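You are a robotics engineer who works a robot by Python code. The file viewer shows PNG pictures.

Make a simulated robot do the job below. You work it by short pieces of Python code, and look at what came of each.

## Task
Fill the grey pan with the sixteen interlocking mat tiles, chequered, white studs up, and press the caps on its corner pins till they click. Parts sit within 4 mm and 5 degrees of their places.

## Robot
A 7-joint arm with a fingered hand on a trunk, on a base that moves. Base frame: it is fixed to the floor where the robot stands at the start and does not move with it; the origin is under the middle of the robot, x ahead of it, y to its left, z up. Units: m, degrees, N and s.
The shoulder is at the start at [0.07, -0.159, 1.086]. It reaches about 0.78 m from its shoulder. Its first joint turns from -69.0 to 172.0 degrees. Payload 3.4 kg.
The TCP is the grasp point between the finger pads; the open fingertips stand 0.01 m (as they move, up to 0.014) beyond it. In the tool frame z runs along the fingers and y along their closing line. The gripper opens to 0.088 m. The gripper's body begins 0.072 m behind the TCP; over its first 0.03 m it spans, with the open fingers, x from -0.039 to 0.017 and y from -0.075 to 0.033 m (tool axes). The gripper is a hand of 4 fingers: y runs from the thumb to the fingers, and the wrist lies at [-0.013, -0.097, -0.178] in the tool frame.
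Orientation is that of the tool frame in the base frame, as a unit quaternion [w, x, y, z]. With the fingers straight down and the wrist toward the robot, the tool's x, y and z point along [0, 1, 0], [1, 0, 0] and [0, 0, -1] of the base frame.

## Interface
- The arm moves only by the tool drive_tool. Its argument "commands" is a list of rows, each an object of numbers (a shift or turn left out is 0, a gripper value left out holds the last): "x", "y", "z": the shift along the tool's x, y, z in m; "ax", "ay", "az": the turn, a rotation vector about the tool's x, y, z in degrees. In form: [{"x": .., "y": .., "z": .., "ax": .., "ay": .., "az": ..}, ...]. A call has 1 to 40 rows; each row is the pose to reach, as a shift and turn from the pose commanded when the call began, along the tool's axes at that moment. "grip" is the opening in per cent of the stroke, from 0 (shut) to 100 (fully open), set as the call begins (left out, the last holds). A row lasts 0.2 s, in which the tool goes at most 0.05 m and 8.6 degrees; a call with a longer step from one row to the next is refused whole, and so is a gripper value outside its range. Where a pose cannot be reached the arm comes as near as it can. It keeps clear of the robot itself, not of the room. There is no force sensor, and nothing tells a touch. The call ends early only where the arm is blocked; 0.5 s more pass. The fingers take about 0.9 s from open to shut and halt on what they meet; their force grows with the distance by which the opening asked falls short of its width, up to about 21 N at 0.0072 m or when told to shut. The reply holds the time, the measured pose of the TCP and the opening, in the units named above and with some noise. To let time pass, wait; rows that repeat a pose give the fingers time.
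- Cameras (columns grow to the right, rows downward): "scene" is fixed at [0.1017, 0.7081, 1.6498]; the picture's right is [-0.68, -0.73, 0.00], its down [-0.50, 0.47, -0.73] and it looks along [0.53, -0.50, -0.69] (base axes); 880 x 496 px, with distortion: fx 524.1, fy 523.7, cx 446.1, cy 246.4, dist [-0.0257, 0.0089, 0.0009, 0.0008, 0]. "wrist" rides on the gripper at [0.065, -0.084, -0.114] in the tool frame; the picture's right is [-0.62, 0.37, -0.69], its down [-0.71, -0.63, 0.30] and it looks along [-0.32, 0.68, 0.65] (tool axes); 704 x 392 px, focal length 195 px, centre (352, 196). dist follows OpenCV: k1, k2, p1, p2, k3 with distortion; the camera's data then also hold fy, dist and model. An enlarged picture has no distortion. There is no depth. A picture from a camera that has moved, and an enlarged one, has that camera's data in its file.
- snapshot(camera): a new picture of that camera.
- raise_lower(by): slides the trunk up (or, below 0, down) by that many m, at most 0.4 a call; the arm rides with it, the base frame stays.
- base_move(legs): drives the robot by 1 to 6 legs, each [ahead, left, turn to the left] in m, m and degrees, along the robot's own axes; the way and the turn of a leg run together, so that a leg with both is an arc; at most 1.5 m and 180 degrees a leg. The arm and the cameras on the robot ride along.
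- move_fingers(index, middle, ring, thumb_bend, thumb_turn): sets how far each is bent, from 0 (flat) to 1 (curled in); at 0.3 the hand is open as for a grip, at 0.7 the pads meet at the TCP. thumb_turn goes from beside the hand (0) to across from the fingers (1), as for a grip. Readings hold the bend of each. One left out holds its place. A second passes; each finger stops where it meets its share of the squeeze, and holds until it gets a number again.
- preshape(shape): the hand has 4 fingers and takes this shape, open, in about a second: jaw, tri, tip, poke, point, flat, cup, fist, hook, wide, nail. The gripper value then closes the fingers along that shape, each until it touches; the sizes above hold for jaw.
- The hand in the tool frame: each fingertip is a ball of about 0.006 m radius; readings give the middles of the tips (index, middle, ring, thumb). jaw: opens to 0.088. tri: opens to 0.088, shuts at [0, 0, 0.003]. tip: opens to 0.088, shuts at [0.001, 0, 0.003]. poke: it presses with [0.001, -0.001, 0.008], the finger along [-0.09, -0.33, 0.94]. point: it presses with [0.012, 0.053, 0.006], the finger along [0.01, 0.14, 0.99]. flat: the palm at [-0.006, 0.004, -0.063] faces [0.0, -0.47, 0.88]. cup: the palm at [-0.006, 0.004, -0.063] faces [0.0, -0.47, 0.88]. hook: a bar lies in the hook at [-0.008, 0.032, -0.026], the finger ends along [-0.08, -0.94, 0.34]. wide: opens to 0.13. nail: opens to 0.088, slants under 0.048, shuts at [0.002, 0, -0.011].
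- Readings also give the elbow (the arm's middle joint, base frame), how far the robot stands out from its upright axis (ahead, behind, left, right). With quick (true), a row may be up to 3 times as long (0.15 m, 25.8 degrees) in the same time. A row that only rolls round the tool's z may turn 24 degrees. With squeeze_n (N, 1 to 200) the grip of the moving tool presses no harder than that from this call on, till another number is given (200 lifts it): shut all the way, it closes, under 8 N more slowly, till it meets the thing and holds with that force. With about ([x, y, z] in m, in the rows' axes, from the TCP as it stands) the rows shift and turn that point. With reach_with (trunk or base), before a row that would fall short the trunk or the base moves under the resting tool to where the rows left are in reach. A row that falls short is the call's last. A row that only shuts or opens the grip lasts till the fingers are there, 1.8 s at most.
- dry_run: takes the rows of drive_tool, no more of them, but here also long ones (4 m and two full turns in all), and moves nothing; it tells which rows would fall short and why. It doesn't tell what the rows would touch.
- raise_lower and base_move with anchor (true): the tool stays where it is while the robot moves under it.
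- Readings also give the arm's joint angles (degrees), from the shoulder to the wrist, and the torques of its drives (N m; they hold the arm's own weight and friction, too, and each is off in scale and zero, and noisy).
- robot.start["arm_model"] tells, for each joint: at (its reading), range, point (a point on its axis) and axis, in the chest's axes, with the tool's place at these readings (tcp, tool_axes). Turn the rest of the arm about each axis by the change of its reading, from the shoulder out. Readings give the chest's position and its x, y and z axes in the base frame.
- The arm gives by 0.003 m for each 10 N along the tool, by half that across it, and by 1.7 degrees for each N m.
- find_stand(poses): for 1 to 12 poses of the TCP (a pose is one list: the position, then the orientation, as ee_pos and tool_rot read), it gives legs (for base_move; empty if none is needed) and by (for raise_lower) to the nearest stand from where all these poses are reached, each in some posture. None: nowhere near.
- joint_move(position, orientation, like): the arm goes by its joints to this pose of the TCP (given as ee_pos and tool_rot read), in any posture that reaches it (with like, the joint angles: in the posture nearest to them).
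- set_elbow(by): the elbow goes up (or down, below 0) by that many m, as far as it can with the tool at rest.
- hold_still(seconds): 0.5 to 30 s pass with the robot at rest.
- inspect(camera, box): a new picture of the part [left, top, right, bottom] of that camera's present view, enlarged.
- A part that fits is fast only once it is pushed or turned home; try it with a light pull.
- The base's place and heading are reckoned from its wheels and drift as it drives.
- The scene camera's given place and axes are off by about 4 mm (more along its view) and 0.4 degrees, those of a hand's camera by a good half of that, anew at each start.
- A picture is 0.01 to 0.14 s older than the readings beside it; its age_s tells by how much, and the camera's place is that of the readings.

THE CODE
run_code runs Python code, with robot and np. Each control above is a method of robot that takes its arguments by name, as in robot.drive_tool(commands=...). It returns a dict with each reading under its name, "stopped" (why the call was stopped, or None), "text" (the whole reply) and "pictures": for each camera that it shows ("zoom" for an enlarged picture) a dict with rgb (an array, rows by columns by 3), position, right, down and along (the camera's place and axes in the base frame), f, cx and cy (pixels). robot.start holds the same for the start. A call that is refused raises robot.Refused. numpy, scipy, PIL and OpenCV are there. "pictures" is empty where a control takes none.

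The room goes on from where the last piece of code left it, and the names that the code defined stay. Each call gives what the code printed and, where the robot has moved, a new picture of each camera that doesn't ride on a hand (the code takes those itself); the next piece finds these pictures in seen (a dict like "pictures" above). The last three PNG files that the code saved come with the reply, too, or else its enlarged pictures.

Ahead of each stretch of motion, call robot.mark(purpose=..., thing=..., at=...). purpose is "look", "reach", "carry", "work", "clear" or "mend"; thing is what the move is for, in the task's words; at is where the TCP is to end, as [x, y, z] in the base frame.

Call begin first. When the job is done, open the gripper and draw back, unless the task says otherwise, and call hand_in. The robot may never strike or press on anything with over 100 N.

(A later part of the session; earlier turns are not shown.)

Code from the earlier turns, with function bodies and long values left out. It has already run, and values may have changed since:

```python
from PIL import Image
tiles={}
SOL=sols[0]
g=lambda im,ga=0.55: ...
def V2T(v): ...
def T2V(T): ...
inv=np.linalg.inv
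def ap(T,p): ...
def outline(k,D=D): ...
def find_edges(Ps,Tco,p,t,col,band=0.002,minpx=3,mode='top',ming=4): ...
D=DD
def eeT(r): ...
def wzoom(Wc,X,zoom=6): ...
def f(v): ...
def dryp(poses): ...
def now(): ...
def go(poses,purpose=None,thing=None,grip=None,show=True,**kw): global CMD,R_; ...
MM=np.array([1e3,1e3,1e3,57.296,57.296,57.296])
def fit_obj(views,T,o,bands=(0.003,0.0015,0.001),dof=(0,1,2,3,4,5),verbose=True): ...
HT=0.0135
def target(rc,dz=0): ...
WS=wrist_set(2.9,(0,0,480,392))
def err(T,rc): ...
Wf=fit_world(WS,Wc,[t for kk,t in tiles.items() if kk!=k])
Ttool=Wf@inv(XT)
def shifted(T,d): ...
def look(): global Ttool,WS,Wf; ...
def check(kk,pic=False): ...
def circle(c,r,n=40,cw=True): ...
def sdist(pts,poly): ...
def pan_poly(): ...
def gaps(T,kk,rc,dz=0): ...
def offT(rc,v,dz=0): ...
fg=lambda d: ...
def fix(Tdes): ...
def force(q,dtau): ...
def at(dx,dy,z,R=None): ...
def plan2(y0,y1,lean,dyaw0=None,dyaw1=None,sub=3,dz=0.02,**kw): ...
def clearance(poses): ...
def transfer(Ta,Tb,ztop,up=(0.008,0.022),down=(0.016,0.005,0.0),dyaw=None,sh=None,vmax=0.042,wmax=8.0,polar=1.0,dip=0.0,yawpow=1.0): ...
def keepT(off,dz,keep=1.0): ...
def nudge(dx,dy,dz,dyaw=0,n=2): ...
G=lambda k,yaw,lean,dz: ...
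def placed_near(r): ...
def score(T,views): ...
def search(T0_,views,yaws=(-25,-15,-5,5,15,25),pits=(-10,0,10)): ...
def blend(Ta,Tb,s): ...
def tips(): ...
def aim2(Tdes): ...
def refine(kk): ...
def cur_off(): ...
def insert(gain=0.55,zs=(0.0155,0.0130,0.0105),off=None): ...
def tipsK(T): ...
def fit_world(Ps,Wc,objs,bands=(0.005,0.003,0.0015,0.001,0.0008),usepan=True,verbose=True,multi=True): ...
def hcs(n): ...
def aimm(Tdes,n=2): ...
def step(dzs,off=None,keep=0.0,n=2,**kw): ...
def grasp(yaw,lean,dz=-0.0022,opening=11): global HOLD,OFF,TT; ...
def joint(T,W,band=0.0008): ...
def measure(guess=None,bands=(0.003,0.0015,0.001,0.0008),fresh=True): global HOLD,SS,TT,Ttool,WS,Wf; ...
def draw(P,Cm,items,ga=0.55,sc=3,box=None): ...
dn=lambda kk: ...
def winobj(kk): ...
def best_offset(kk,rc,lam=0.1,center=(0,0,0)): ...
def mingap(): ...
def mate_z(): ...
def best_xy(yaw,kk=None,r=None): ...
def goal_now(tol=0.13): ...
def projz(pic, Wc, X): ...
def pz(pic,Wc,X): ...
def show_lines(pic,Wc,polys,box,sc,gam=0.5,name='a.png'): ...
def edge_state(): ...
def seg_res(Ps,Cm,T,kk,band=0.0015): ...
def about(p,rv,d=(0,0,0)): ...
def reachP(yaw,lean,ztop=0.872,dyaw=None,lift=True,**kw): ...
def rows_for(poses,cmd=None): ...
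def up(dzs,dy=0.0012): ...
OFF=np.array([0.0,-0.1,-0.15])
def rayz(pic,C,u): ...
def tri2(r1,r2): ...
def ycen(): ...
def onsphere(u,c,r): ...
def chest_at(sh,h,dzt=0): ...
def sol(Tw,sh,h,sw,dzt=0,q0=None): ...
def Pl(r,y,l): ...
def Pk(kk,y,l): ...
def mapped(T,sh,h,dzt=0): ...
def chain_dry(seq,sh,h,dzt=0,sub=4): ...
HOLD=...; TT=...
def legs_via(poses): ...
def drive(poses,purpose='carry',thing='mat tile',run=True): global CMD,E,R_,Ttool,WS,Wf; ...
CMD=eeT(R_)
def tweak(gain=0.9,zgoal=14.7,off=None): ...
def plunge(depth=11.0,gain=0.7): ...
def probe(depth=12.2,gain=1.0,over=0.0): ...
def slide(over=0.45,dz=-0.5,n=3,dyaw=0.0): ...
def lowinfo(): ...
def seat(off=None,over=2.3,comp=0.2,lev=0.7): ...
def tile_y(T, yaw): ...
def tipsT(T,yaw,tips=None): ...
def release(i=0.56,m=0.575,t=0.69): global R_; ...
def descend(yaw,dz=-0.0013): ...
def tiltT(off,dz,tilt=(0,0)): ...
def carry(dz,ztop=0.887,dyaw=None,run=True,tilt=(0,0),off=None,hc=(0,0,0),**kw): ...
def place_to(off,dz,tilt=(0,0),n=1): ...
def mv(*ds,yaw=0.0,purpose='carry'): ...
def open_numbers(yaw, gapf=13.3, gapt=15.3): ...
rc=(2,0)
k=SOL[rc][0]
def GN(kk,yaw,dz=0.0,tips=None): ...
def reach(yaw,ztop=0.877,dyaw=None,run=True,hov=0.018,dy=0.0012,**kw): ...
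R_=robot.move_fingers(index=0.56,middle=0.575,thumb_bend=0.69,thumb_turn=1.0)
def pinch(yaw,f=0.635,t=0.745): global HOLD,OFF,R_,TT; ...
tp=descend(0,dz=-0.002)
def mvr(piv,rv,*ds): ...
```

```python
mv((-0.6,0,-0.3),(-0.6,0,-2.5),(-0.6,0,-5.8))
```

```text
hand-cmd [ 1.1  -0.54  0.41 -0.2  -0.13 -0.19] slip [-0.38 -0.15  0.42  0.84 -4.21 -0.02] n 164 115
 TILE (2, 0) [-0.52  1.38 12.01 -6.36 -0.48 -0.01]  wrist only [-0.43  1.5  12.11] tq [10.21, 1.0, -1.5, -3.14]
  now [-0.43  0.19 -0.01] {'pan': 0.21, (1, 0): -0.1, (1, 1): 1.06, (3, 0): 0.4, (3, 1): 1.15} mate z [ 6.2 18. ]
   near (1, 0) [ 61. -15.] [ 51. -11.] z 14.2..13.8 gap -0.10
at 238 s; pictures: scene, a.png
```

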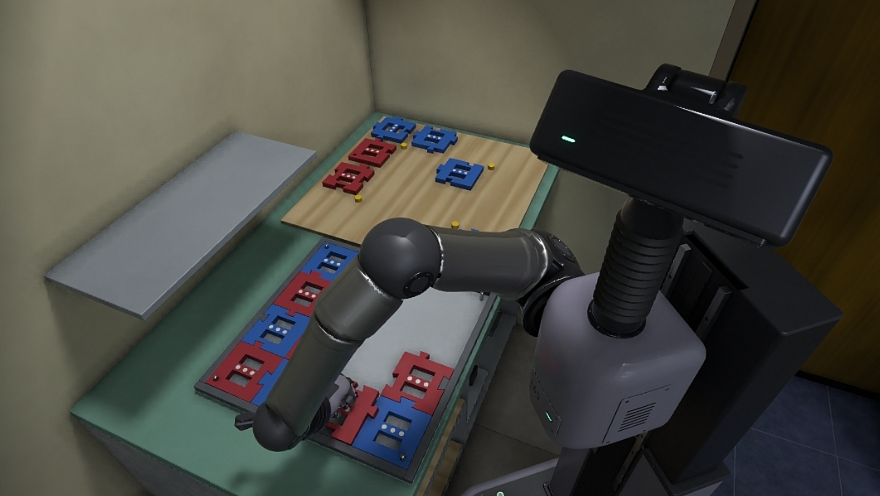

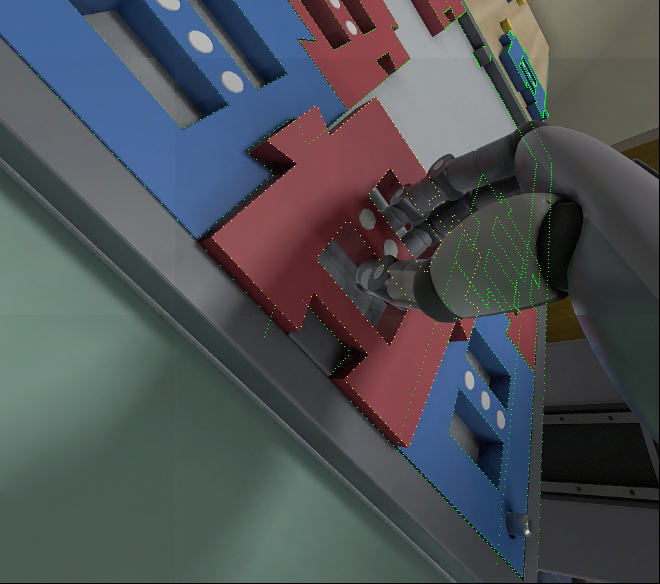

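```python
p=target(rc)[:3,3]+np.array([0,-0.012,0])
go([about(p,[a,0.3*a/4,0],d)@now() for a,d in ((1.5,(0.3,0.3,0.2)),(3.0,(0.5,0.6,0.2)),(4.0,(0.5,0.8,-0.3)))],'carry','mat tile',show=False); measure(); print('  now',cur_off().round(2),fg(gaps(TT,k,rc,-HT)),'mate z',np.round(mate_z(),1)); lowinfo()
```

```text
hand-cmd [ 0.59 -0.01  0.12 -0.27  0.05 -0.14] slip [-0.08  0.06  0.02 -0.13 -0.63 -0.02] n 164 118
 TILE (2, 0) [-0.35  0.85 13.   -3.05 -0.23 -0.06]  wrist only [-0.26  0.94 13.09] tq [10.88, 1.56, -0.78, -2.82]
  now [-0.31  0.27 -0.06] {'pan': 0.5, (1, 0): 0.05, (1, 1): 0.97, (3, 0): 0.57, (3, 1): 1.22} mate z [10.2 15.9]
   near (1, 0) [ 61. -14.] [ 50. -11.] z 14.0..13.8 gap 0.06
at 239 s; pictures: scene, a.png
```

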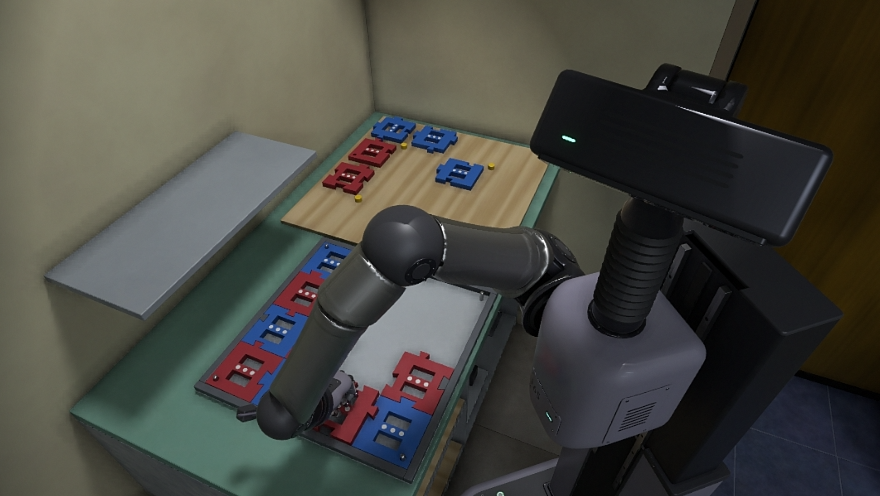

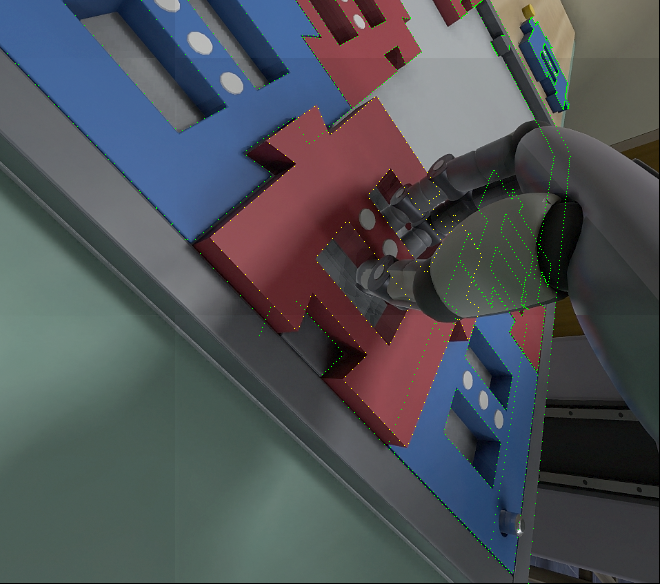

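```python
mv((0.4,0.4,0.6),(0.7,0.8,0.5),(0.7,0.8,-0.6),yaw=0.3)
```

```text
hand-cmd [ 0.17  0.93  0.43 -0.11  0.03  0.13] slip [ 0.17 -0.35 -0.05  1.66  2.43 -0.04] n 164 119
 TILE (2, 0) [-0.38  0.48 12.11 -0.47 -1.88 -0.04]  wrist only [-0.28  0.57 12.21] tq [10.71, 1.72, -1.86, -3.53]
  now [-0.03  0.39 -0.04] {'pan': 0.37, (1, 0): 0.4, (1, 1): 0.63, (3, 0): 0.41, (3, 1): 1.46} mate z [10.1 14.3]
at 240 s; pictures: scene, a.png
```

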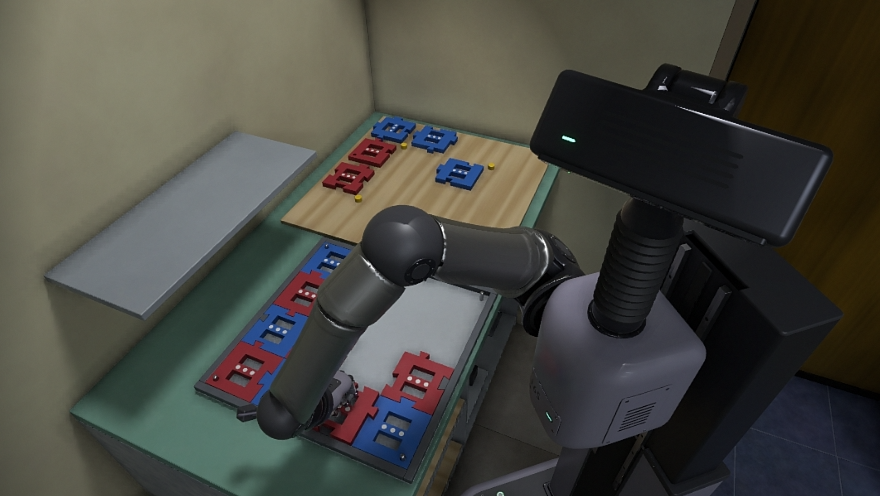

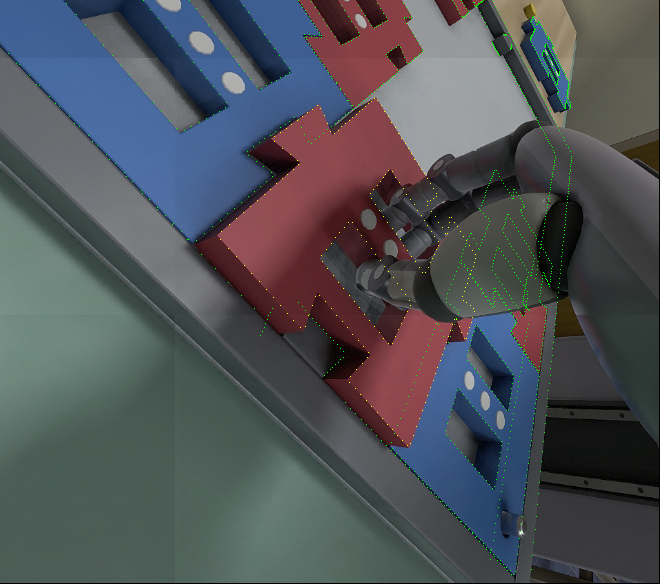

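```python
def keyof(r): return [a for a,t in tiles.items() if t.get('rc')==r][0]
def refit_w(r):
    t=tiles[keyof(r)]; T=fit_obj([(WS,Wf)],t['T'],t,bands=(0.0015,0.001,0.0007),dof=(0,1,5),verbose=False); n=len(find_edges(WS,inv(Wf)@T,t['p'],t['t'],t['col'],0.0006)[0]); print(r,'stored',err(t['T'],r)[[0,1,5]],'wrist',err(T,r)[[0,1,5]],n); return T
for r in ((1,0),(1,1),(3,0),(3,1)): refit_w(r)
Xj=target(rc)[:3,3]+[0.056,-0.008,0]; w=wzoom(Wf,Xj,6); u=pz(w,Wf,Xj[None])[0].astype(int)
ob=ap(tiles[keyof((1,0))]['T'],outline(keyof((1,0)),D)); orr=ap(TT,outline(k,D)-[0,0,HT])
show_lines(w,Wf,[(ob,(0,255,0)),(orr,(255,255,0))],(u[0]-160,u[1]-150,u[0]+160,u[1]+150),2.5,gam=0.5)
```

```text
(1, 0) stored [0.05 0.62 0.03] wrist [-0.14  0.63  0.05] 235
(1, 1) stored [-0.42  0.79 -0.38] wrist [-0.37  0.63 -0.36] 249
(3, 0) stored [-0.31  0.27  0.03] wrist [-0.29  0.26  0.05] 168
(3, 1) stored [ 0.15 -0.15 -0.14] wrist [-0.2  -0.4  -0.69] 43
at 240 s; pictures: a.png
```

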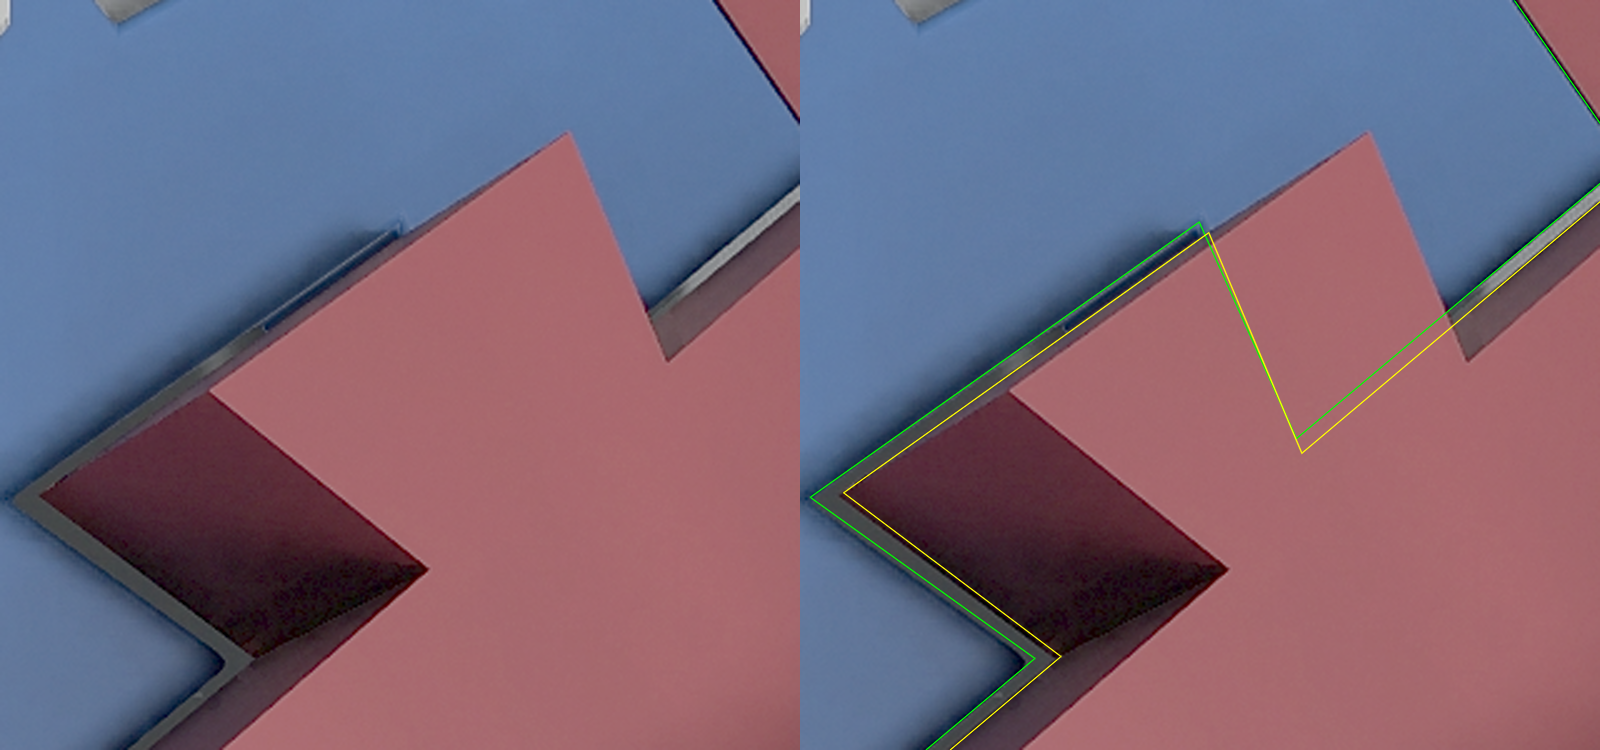

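```python
mv((0.3,0.3,0.5),(0.6,0.6,0.3),(0.6,0.6,-0.8),yaw=0.5)
```

```text
hand-cmd [-0.11  1.16  0.23 -0.12  0.12  0.15] slip [ 0.11  0.24 -0.   -0.16  0.47 -0.45] n 164 117
 TILE (2, 0) [ 0.2   0.73 11.55  0.01 -1.82  0.01]  wrist only [ 0.27  0.8  11.62] tq [10.47, 0.74, -1.09, -3.5]
  now [0.54 0.73 0.01] {'pan': 0.02, (1, 0): 0.12, (1, 1): 0.33, (3, 0): -0.08, (3, 1): 2.02} mate z [ 9.6 13.5]
   near pan [-49.  50.] [-11.  50.] z 10.0..11.2 gap 0.12
   near pan [-14.  38.] [14. 38.] z 11.1..12.0 gap 0.02
   near pan [12. 50.] [50. 50.] z 11.9..13.1 gap 0.11
   near (1, 0) [50. 49.] [50. 12.] z 13.1..13.1 gap 0.13
   near (1, 0) [62. 15.] [ 62. -14.] z 13.5..13.5 gap 0.12
   near (3, 0) [-61.  -4.] [-51.  -7.] z 9.6..9.9 gap -0.08
at 241 s; pictures: scene, a.png
```

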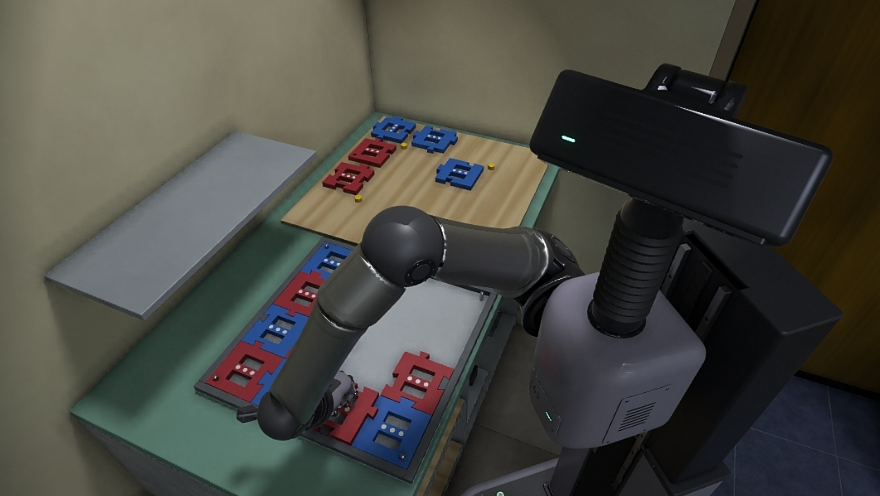

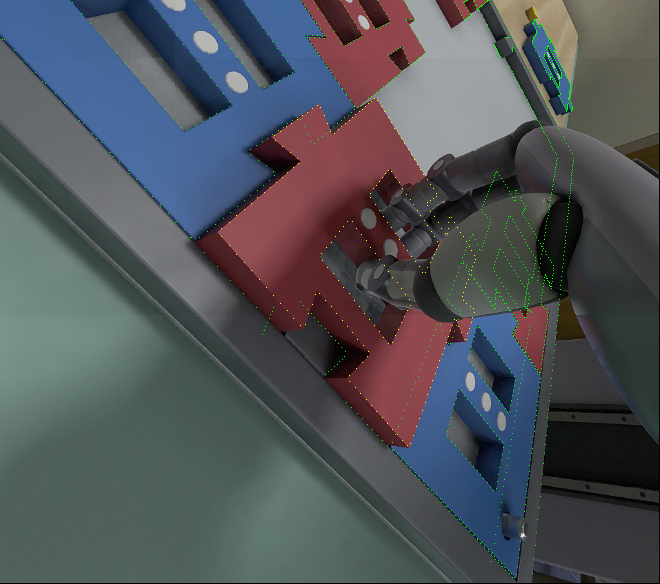

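```python
mv((-0.5,-0.2,-0.3),(-0.6,-0.3,-1.5),(-0.5,-0.3,-3.2),yaw=-0.2)
```

```text
hand-cmd [ 0.39  0.92  0.61 -0.1   0.09 -0.08] slip [ 0.49  0.3  -0.22 -2.9   2.64 -0.1 ] n 161 112
 TILE (2, 0) [ 0.49  0.2   7.71  2.68  1.14 -0.03]  wrist only [0.58 0.24 7.77] tq [10.78, 0.65, -0.9, -3.45]
  now [ 0.28  0.7  -0.03] {'pan': -0.04, (1, 0): 0.46, (1, 1): 0.65, (3, 0): -0.06, (3, 1): 1.96} mate z [ 4.4 11. ]
   near pan [-49.  50.] [-11.  50.] z 11.0..10.3 gap 0.07
   near pan [-14.  38.] [14. 38.] z 9.8..9.2 gap -0.04
   near pan [12. 50.] [50. 50.] z 9.8..9.1 gap 0.08
   near (3, 0) [-61.  -4.] [-51.  -7.] z 8.7..8.4 gap -0.05
at 242 s; pictures: scene, a.png
```

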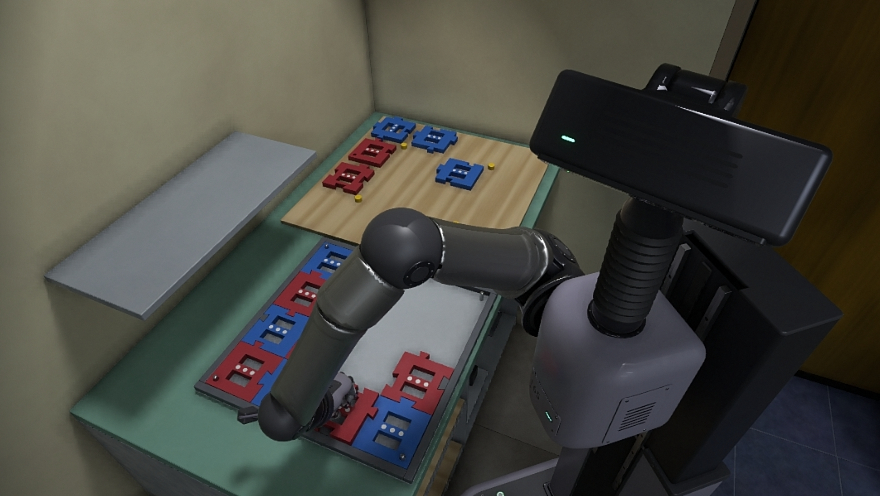

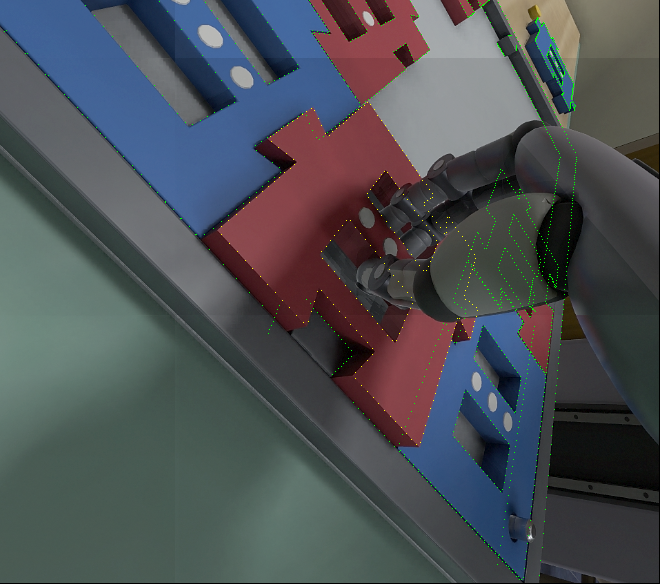

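```python
seat(off=(-0.05,0.1,0.0),lev=0.8)
```

```text
hand-cmd [ 0.42  0.75 -1.34  0.01  0.18 -0.03] slip [-0.06 -0.08  0.71  0.14 -0.59  0.07] n 171 112
 TILE (2, 0) [0.37 0.71 0.33 0.06 0.   0.03]  wrist only [0.8  1.05 0.7 ] tq [9.04, 0.96, -1.12, -2.78]
 seated [0.37 0.72 0.03] {'pan': 0.02, (1, 0): 0.36, (1, 1): 0.41, (3, 0): 0.04, (3, 1): 1.86} z [0.3 0.4] tips [[4.9, 11.2, 4.7], [-9.9, 10.2, 4.5], [-2.2, -12.6, 4.5]] [0.58, 0.6, 0.96, 0.71, 1.0]
at 243 s; pictures: scene, a.png
```

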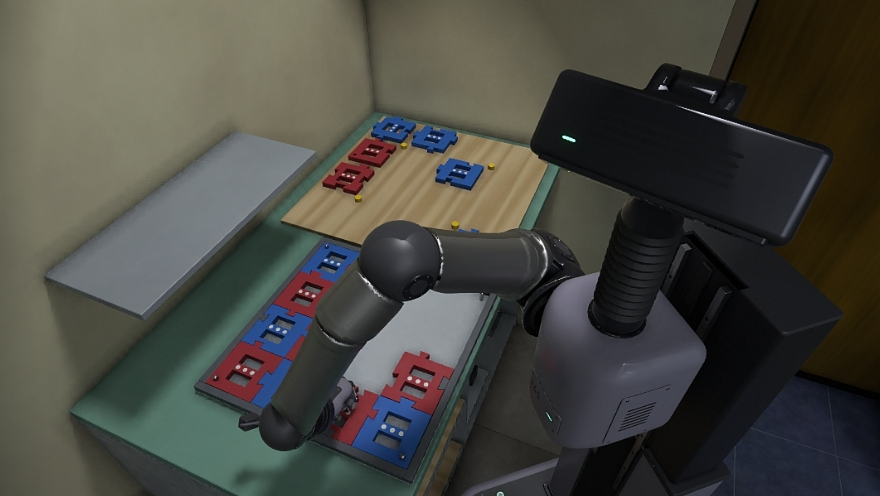

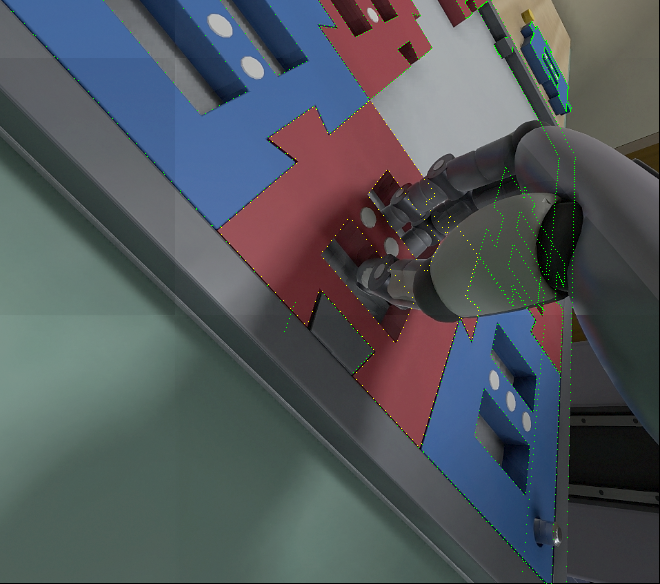

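```python
HS=inv(Ttool)@tile_y(TT,-90); print((T2V(HS)*MM).round(2))
def release(i=0.56,m=0.573,t=0.672):
    global R_
    robot.mark(purpose='clear',thing='mat tile',at=[float(v) for v in CMD[:3,3]])
    R_=robot.move_fingers(index=i,middle=m,thumb_bend=t,thumb_turn=1.0); print('released',R_['bend'],(np.array(R_['fingertips'])[[0,1,3]]*1e3).round(1).tolist())
    if tiles[k].get('held'): tiles[k]['T']=TT.copy(); tiles[k]['rc']=rc; tiles[k]['held']=False
release(); look(); print(tipsT(TT,-90))
prc=rc; rc=(2,1); k=SOL[rc][0]; print(k,SOL[rc],tiles[k]['e'],tiles[k]['col'])
HN=V2T(np.array([-0.5,7.5,-0.3,7.0,3.8,3.8])/MM); FT0=np.array([[5.0,22.0,3.2],[-8.8,20.2,3.1],[-3.0,-9.3,1.8]])*1e-3
def plan3(y0,y1,dyaw0,dyaw1,polar0=0.5,polar1=1.0,sub=2,**kw):
    A_=GN(k,y0,0.0,FT0); B_=target(rc,0.0)@inv(inv(A_)@tiles[k]['T'])
    p1=transfer(now(),A_,0.877,up=(0.006,0.018),dyaw=dyaw0,polar=polar0); p2=transfer(A_,B_,0.887,dyaw=dyaw1,polar=polar1,**kw)
    P=p1[1::sub]+[p1[-1]]+p2[1::sub]+[p2[-1]]; print((y0,y1),len(p1),len(p2),len(P),'clear',round(clearance(p1),3),round(clearance(p2),3),dryp(P)[:200]); return p1,p2
p1,p2=plan3(-90,90,0,180,polar0=0.7); print(np.array([T[:3,3] for T in p1[::2]+p2[::3]]).round(3).tolist())
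```

```text
[ 0.03  6.09 -0.44  5.72  2.7   5.03]
released [0.56, 0.59, 0.96, 0.64, 1.0] [[7.1, 19.2, 5.6], [-9.9, 16.8, 5.2], [0.2, -14.4, 3.2]]
 cam n 1788 inl 1554 med 0.21
 hand-cmd [ 1.19  2.18 -0.11  0.15  0.32 -0.02] table [ 1.38 -2.05  0.25] read-cmd [-2.26  8.66  0.1   0.09  0.37 -0.13]
[[8.8, 14.5, 6.2], [-8.3, 13.5, 5.2], [-1.0, -18.5, 6.7]]
(3, 0) ((3, 0), 2) [('T', 1, 'w'), ('T', -1, 'n'), ('T', 1, 'n'), ('S', -1, 'w')] B
(-90, 90) 18 28 25 clear 0.124 0.151 would fall short: row 8, 11, 12, 13 (row 8: joint 4 at its end (1 is at the shoulder); short by 0.013 m and 0.0 degrees; another posture of the arm reaches the last pose; with reach_with the robot loo
[[0.733, 0.252, 0.842], [0.74, 0.238, 0.861], [0.762, 0.172, 0.875], [0.774, 0.094, 0.877], [0.77, 0.015, 0.877], [0.751, -0.062, 0.877], [0.718, -0.134, 0.876], [0.675, -0.19, 0.867], [0.664, -0.202, 0.85], [0.664, -0.202, 0.853], [0.69, -0.194, 0.877], [0.748, -0.162, 0.886], [0.792, -0.113, 0.887], [0.818, -0.053, 0.887], [0.823, 0.01, 0.887], [0.808, 0.067, 0.887], [0.777, 0.111, 0.883], [0.74, 0.136, 0.86], [0.734, 0.139, 0.837]]
at 245 s; pictures: scene, 1868_zoom.png, 1869_zoom.png, 1870_zoom.png
```

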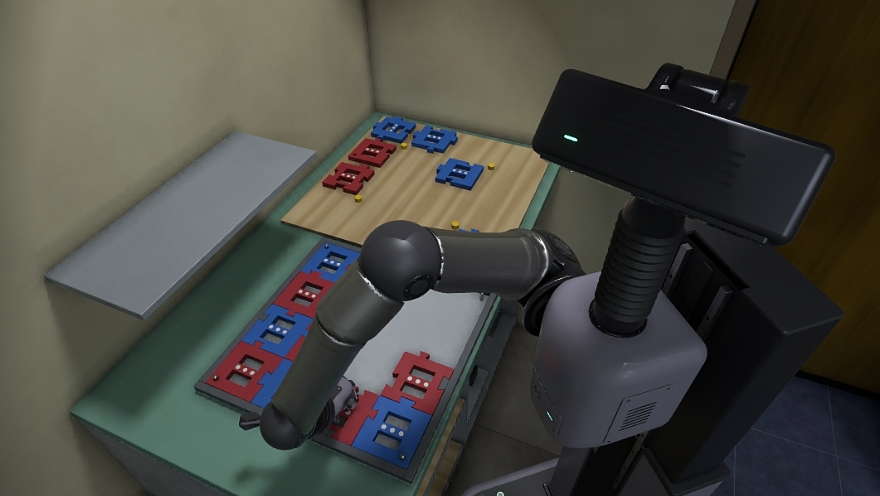

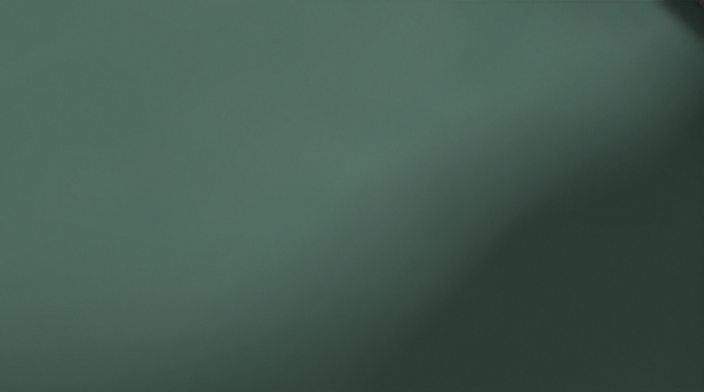

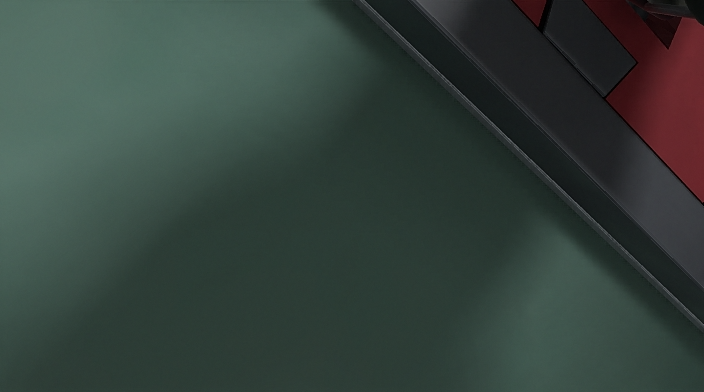

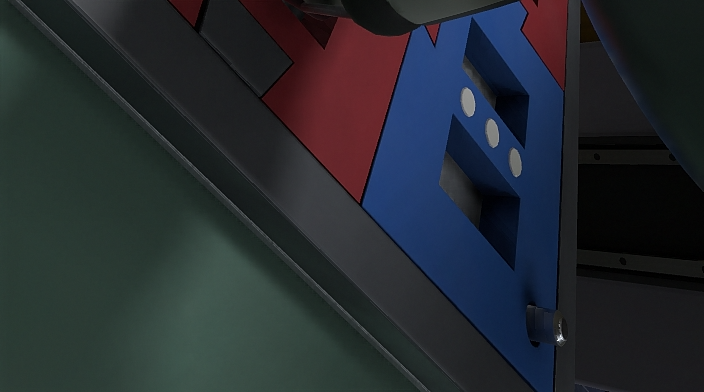

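```python
def dry_trunk(dzt,y0,y1,dyaw0,dyaw1,polar0=0.7,polar1=1.0,sub=2,**kw):
    A_=GN(k,y0,0.0,FT0); B_=target(rc,0.0)@inv(inv(A_)@tiles[k]['T'])
    p1=transfer(shifted(now(),[0,0,dzt]),A_,0.877,up=(),dyaw=dyaw0,polar=polar0); p2=transfer(A_,B_,0.887,dyaw=dyaw1,polar=polar1,**kw)
    P=[shifted(T,[0,0,-dzt]) for T in p1[1::sub]+[p1[-1]]+p2[1::sub]+[p2[-1]]]; print(dzt,len(P),dryp(P)[:200])
for dzt in (0.04,0.06,0.08,0.10): dry_trunk(dzt,-90,90,0,180)
```

```text
0.04 24 every row is in reach
0.06 24 every row is in reach
0.08 24 every row is in reach
0.1 24 every row is in reach
at 245 s; pictures: scene
```

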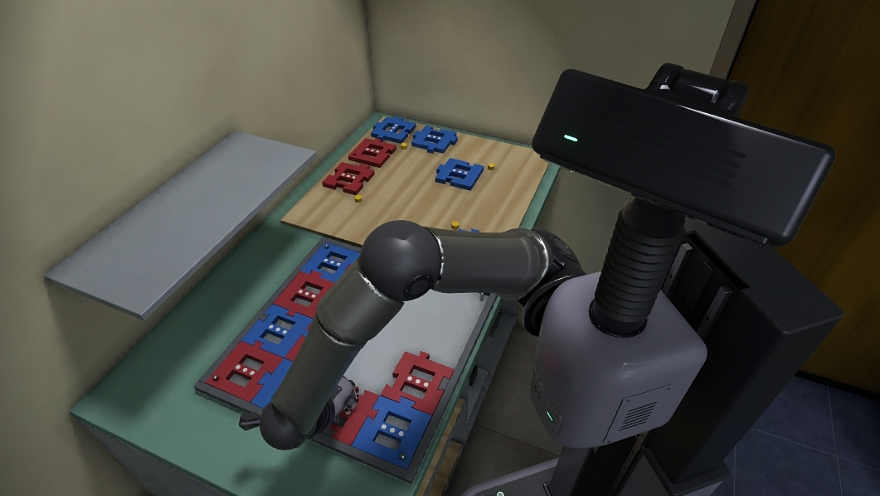

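```python
def trunk(by,purpose='clear',thing='mat tile',anchor=False):
    global R_,CMD
    z0=R_['trunk travel left (down, up)']; robot.mark(purpose=purpose,thing=thing,at=[float(v) for v in CMD[:3,3]+[0,0,0 if anchor else by]])
    R_=robot.raise_lower(by=by,anchor=True) if anchor else robot.raise_lower(by=by)
    if not anchor: CMD=shifted(CMD,[0,0,by])
    print('trunk',z0,R_['trunk travel left (down, up)'],R_['stopped'],R_['t'],'ee-cmd',(T2V(inv(CMD)@eeT(R_))*MM).round(1),R_['bend'],(np.array(R_['fingertips'])[[0,1,3]]*1e3).round(1).tolist())
trunk(0.055)
def reach2(yaw,ztop=0.877,dyaw=None,run=True,hov=0.019,**kw):
    P=transfer(now(),GN(k,yaw,hov,FT0),ztop,up=(),down=(0.005,0.0015,0),dyaw=dyaw,**kw)
    d=dryp(P); print(len(P),d[:200],round(clearance(P),3))
    if run:
        assert d.startswith('every'); assert go(P,'reach','mat tile'); placed_near(prc); look(); print('tips',tipsT(tiles[k]['T'],yaw),R_['bend'],'elbow',R_['elbow'])
        Image.fromarray(g(wzoom(Wf,Ttool[:3,3],4)['rgb'],0.5)).save('a.png')
    return P
th=np.array(R_['fingertips'])[3]; hv=0.019 if th[1]>-0.013 else 0.024
P=reach2(-90,dyaw=0,polar=0.5,hov=hv); print((np.array(R_['fingertips'])[[0,1,3]]*1e3).round(1).tolist())
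```

```text
trunk [-0.702, 0.138] [-0.757, 0.083] None 246.0 ee-cmd [-1.8  5.5  0.9  0.1  0.1 -0.1] [0.56, 0.57, 0.96, 0.36, 1.0] [[6.0, 21.5, 3.8], [-10.3, 20.0, 3.8], [0.4, -28.6, 4.7]]
15 every row is in reach 0.137
t 250.2 ee-cmd [-1.4  5.3  1.4] [-0.06 -0.01 -0.15] w 0.0348 q [93.2, 4.8, -61.9, 141.1, -43.6, 29.9, 138.6]
placed (1, 0) [-0.1   0.64 -0.07] n 245 med 0.35
placed (3, 0) [0.27 0.4  0.25] n 235 med 0.33
placed (2, 0) [ 0.42  0.57 -0.01] n 248 med 0.17
 cam n 495 inl 454 med 0.18
 hand-cmd [ 1.85  0.02  0.56  0.07  0.09 -0.13] table [ 1.81  0.03 -0.68] read-cmd [-0.55  6.42  1.5  -0.05  0.14 -0.24]
tips [[9.1, 15.0, -20.5], [-6.5, 14.2, -22.0], [-0.2, -34.2, -14.0]] [0.56, 0.57, 0.96, 0.36, 1.0] elbow [0.571, 0.4605, 1.1365]
[[6.0, 21.5, 3.8], [-9.5, 19.8, 3.1], [0.4, -28.6, 4.7]]
at 250 s; pictures: scene, a.png
```

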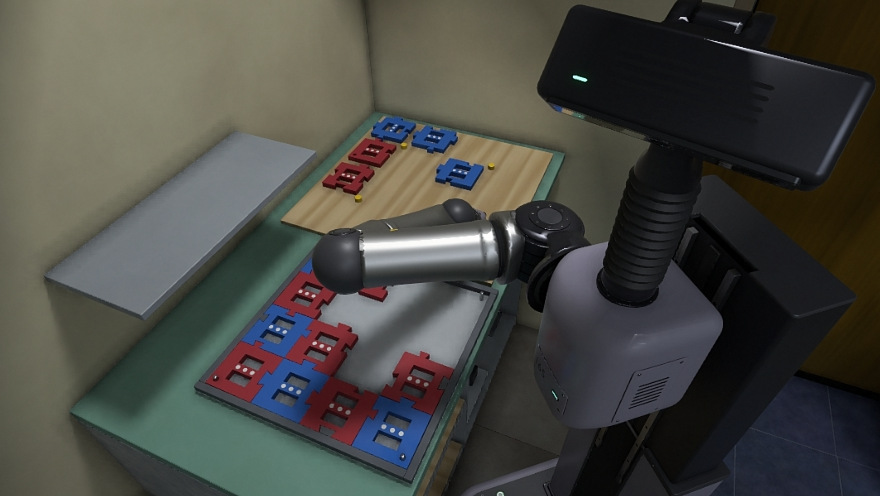

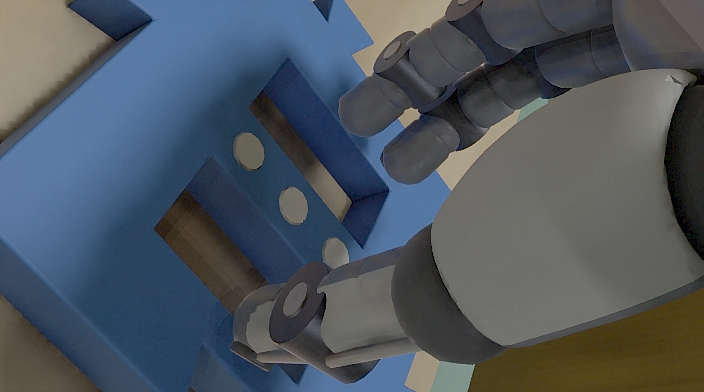

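```python
def preset(i=0.565,m=0.57,t=0.68):
    global R_
    robot.mark(purpose='reach',thing='mat tile',at=[float(v) for v in CMD[:3,3]])
    R_=robot.move_fingers(index=i,middle=m,thumb_bend=t,thumb_turn=1.0); print('preset',R_['bend'],(np.array(R_['fingertips'])[[0,1,3]]*1e3).round(1).tolist())
preset()
print((ap(inv(tile_y(tiles[k]['T'],-90))@GN(k,-90,-0.0018),np.array(R_['fingertips'])[[0,1,3]])*1e3).round(1))
th=np.array(R_['fingertips'])[3]
if abs(th[1]+0.0085)<0.003:
    tp=descend(-90,dz=-0.0018)
    if min(t_[2] for t_ in tp)>0.5: pinch(-90)
```

```text
preset [0.56, 0.56, 0.96, 0.67, 1.0] [[6.0, 21.5, 3.8], [-10.1, 20.5, 3.0], [-0.4, -9.7, 2.3]]
[[  7.2  15.1   4.6]
 [ -8.9  15.    2.8]
 [ -1.3 -15.6   6.4]]
 cam n 451 inl 384 med 0.21
 hand-cmd [ 2.54 -0.1  -0.76  0.11  0.15 -0.25] table [2.57 0.34 0.56] read-cmd [ 0.34  6.07  0.19  0.05  0.2  -0.35]
tile moved [ 0.   0.1  0.   0.   0.  -0. ]
touch [ 0.4 -0.2 -0.9] tips [[8.0, 14.9, 3.4], [-8.1, 14.8, 1.6], [0.4, -14.9, 5.4]] [0.56, 0.56, 0.96, 0.67, 1.0]
 cam n 288 inl 262 med 0.17
 hand-cmd [ 2.21  0.37  0.04 -0.2   0.12 -0.21] table [ 2.22 -0.24 -0.16] read-cmd [-0.33  6.91  1.35 -0.07  0.2  -0.39]
held [-0.7  5.8 -0.8  7.1  3.9  3.9] tips [[6.0, 10.9, 3.8], [-8.6, 11.9, 4.3], [1.1, -14.1, 5.4]] moved [ 0.1  0.2 -0.9 -0.2 -0.1  0.1] [0.59, 0.6, 0.96, 0.7, 1.0] 0.0099
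aim [-0.08  0.36 -0.02] {(1, 0): 1.22, (1, 1): 0.06, (3, 0): 0.96, (3, 1): 0.13, (2, 0): 0.12}
at 253 s; pictures: scene, a.png
```

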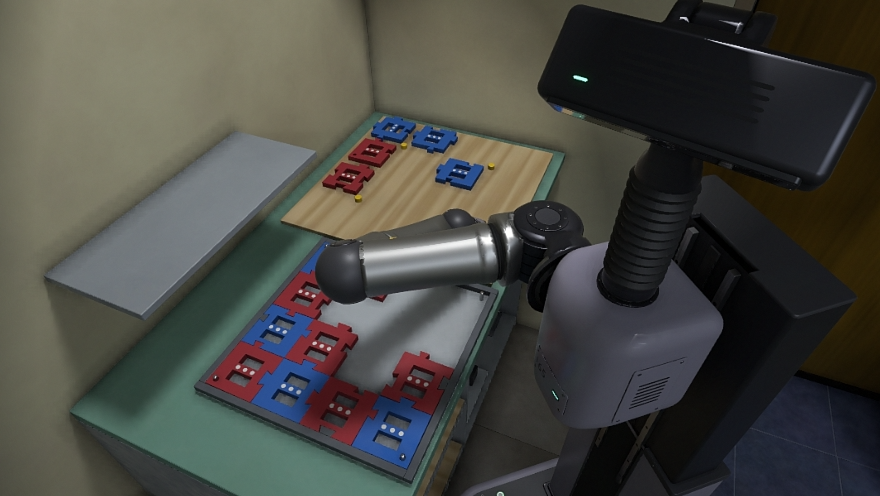

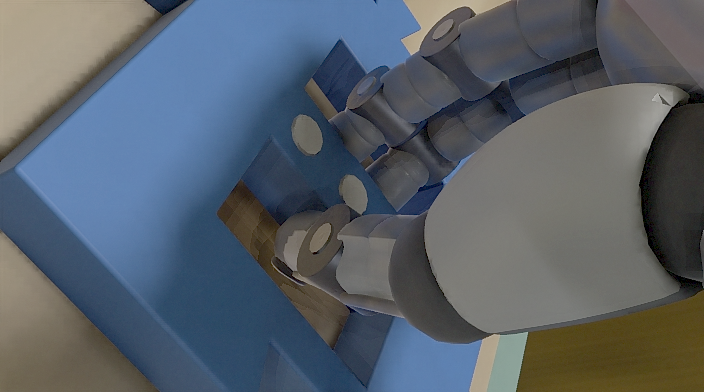

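```python
for r in ((1,1),(3,1),(2,0),(0,1)): check(keyof(r))
OFF=best_offset(k,rc); print(OFF.round(2),fg(gaps(offT(rc,OFF),k,rc)))
print(((ap(offT(rc,(0,0,0)),outline(k,D))-target(rc)[:3,3])[:,:2]*1e3).round(0).tolist())
def windows_map(yaw=0.0,nb=None):
    xs=np.arange(1.5,-1.6,-0.25); ys=np.arange(1.75,-1.3,-0.25); G_=[[gaps(offT(rc,[x,y,yaw]),k,rc) for y in ys] for x in xs]
    nb=[n for n in G_[0][0] if n in ('pan','pin') or abs(n[0]-rc[0])+abs(n[1]-rc[1])==1]
    print('cols Y',ys[0],'..',ys[-1],nb)
    for x,row in zip(xs,G_): print('%5.2f'%x,' | '.join(''.join('#' if g_[n]>0.0003 else '+' if g_[n]>0 else '.' for g_ in row) for n in nb))
windows_map(OFF[2])
```

```text
placed (1, 1) [-0.4   0.77 -0.36] n 252 med 0.07
placed (3, 1) [ 0.16  0.   -0.11] n 255 med 0.1
placed (2, 0) [ 0.42  0.58 -0.01] n 247 med 0.17
placed (0, 1) [-0.43  0.25 -0.36] n 253 med 0.26
[-0.08  0.44 -0.05] {(1, 0): 1.17, (1, 1): 0.12, (3, 0): 0.86, (3, 1): 0.18, (2, 0): 0.18}
[[-50.0, -50.0], [-50.0, 4.0], [-62.0, -1.0], [-62.0, 29.0], [-50.0, 25.0], [-50.0, 50.0], [-20.0, 50.0], [-24.0, 62.0], [-4.0, 62.0], [-9.0, 50.0], [50.0, 50.0], [50.0, -9.0], [62.0, -4.0], [62.0, -24.0], [50.0, -20.0], [50.0, -50.0], [25.0, -50.0], [30.0, -38.0], [-1.0, -38.0], [3.0, -50.0]]
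cols Y 1.75 .. -1.25 [(1, 1), (3, 1), (2, 0)]
 1.50 ............. | .......++.... | .............
 1.25 ............. | .......++.... | .............
 1.00 ............. | ......++++... | ...+++.......
 0.75 ............. | ......+##+... | ...+#++++....
 0.50 ............. | ......+##+... | ...+####++++.
 0.25 ............. | .....++##++.. | ...+####++++.
 0.00 ++++++....... | .....+####+.. | ...+#++++....
-0.25 ++++++....... | .....++++++.. | ...+++.......
-0.50 ++##++....... | ............. | .............
-0.75 .+##+........ | ............. | .............
-1.00 .+##+........ | ............. | .............
-1.25 .++++........ | ............. | .............
-1.50 ..++......... | ............. | .............
at 253 s; pictures: 1919_zoom.png, 1920_zoom.png, 1921_zoom.png
```

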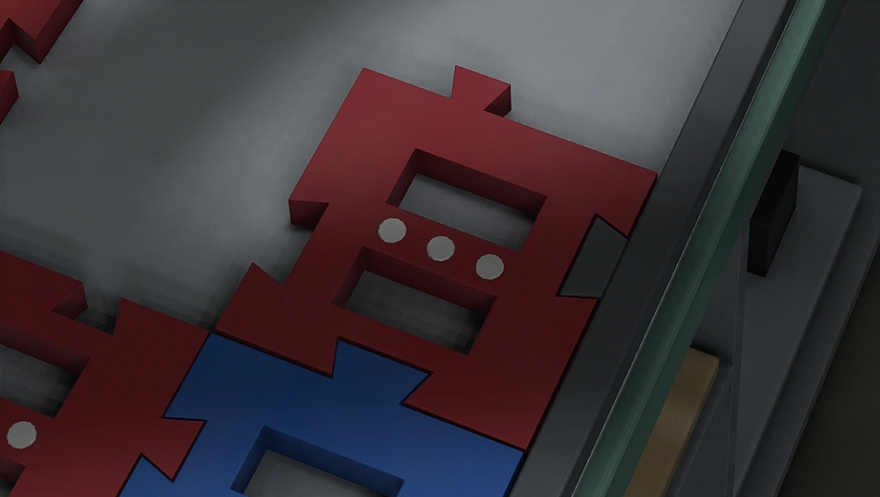

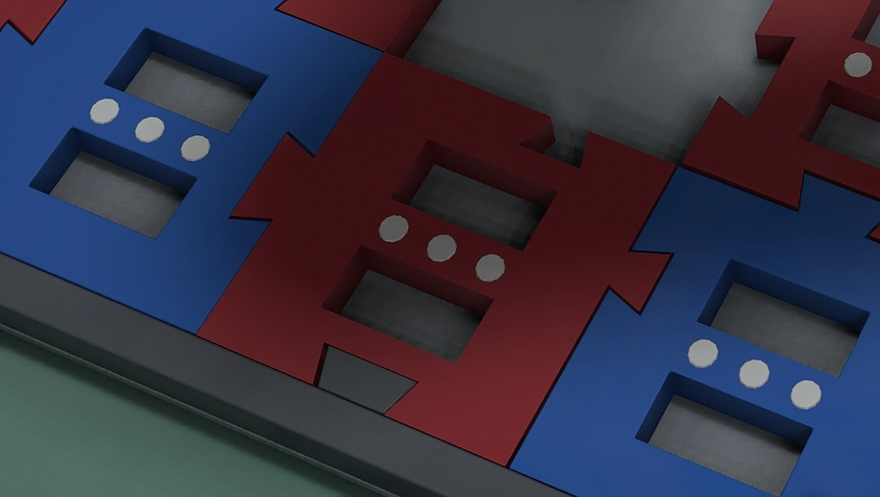

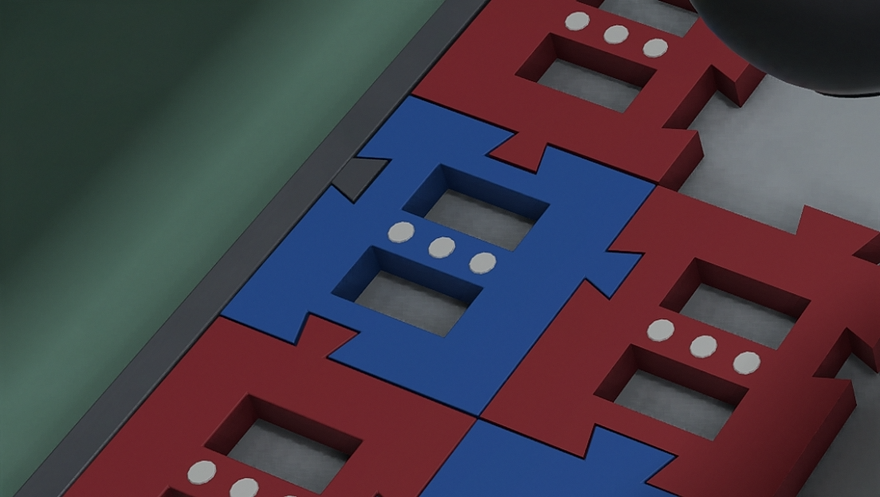

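```python
def predict(yaw,w_=0.7,HSv=(0.0,5.8,0.3,5.6,2.9,4.8)):
    global HOLD
    Hy=inv(Ttool)@tile_y(TT,yaw); rel=inv(Hy)@HOLD; v=T2V(Hy)*(1-w_)+w_*np.array(HSv)/MM; HOLD=V2T(v)@rel
predict(-90)
P=carry(0.0225,dyaw=180,polar=1.0,tilt=(0,2.5),off=(-0.65,1.05,-0.05),hc=(0,0,-1)); print((T2V(inv(Ttool)@tile_y(TT,90))*MM).round(2))
```

```text
29 every row is in reach 0.147
t 259.5 ee-cmd [ 2.9 -3.1  1.2] [ 0.13 -0.2   0.  ] w 0.0099 q [87.1, -22.6, -67.2, 128.4, -58.8, 114.0, 18.0]
 hand-cmd [ 0.86 -0.71  1.41  0.15 -0.16  0.19] slip [-0.59  0.64 -0.13  0.07 -1.51  0.99] n 146 49
 TILE (2, 1) [-0.25 -0.2  21.82 -0.18  3.86  0.73]  wrist only [-0.22 -0.2  21.82] tq [9.4, 0.23, -4.81, 0.7]
hold [-0.7  5.1  0.1] now [-0.97 -0.24  0.73] {(1, 0): 2.66, (1, 1): -0.18, (3, 0): 2.18, (3, 1): -0.91, (2, 0): -1.87} [17.7 26. ] elbow [0.4472, 0.5116, 1.111]
[-0.74  5.1   0.05  6.03  4.76  3.61]
at 260 s; pictures: scene, a.png
```

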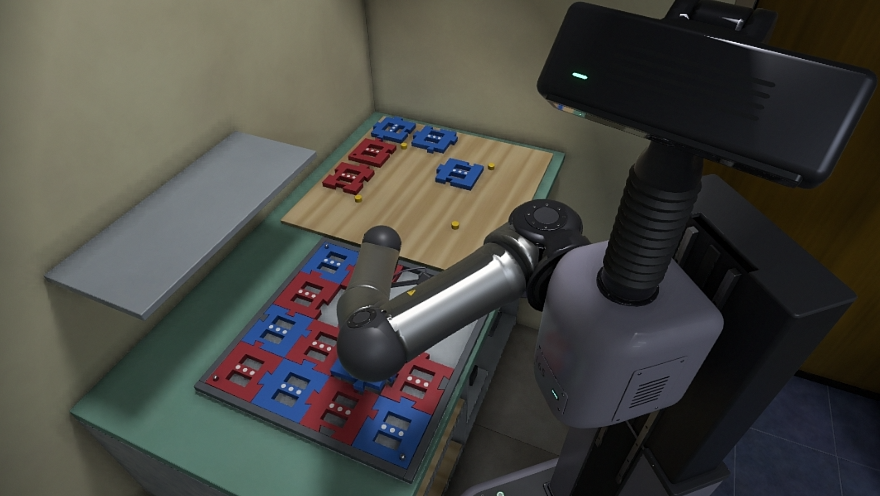

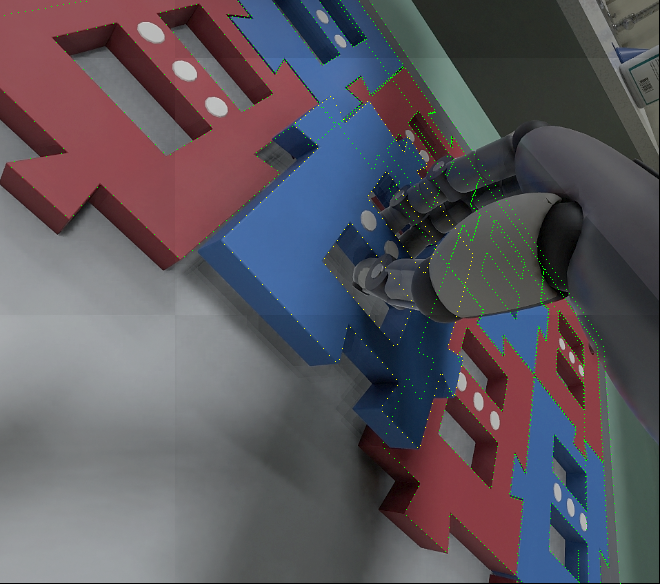

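```python
print(dryp([aimm(tiltT((-0.65,1.05,-0.05),0.018,(0,3.0)),1),aimm(tiltT((0,0.4,0),0.008,(0,1.0)),1),aimm(tiltT((0,0.4,0),-0.003),1)]))
place_to((-0.75,1.05,-0.05),0.0183,(0,3.2)); lowinfo(); print(R_['joint angles'])
```

```text
every row is in reach
 hand-cmd [-0.26 -1.59  0.54  0.11 -0.06 -0.02] slip [-0.    0.03  0.   -0.   -0.02 -0.  ] n 142 74
 TILE (2, 1) [ 1.14  0.13 19.09  0.02  3.29  0.17]  wrist only [ 1.15  0.13 19.09] tq [10.21, 0.17, -4.66, 0.84]
  now [0.52 0.13 0.17] {(1, 0): 1.2, (1, 1): -0.43, (3, 0): 1.43, (3, 1): 0.52, (2, 0): 0.32} mate z [15.6 22.7]
   near (1, 1) [50. 14.] [50. -6.] z 16.3..16.3 gap -0.04
   near (1, 1) [62. -4.] [ 62. -23.] z 15.6..15.6 gap -0.20
   near (1, 1) [ 50. -20.] [ 50. -48.] z 16.2..16.2 gap -0.42
[90.2, -21.2, -64.1, 128.5, -60.1, 111.0, 16.2]
at 260 s; pictures: scene, a.png
```

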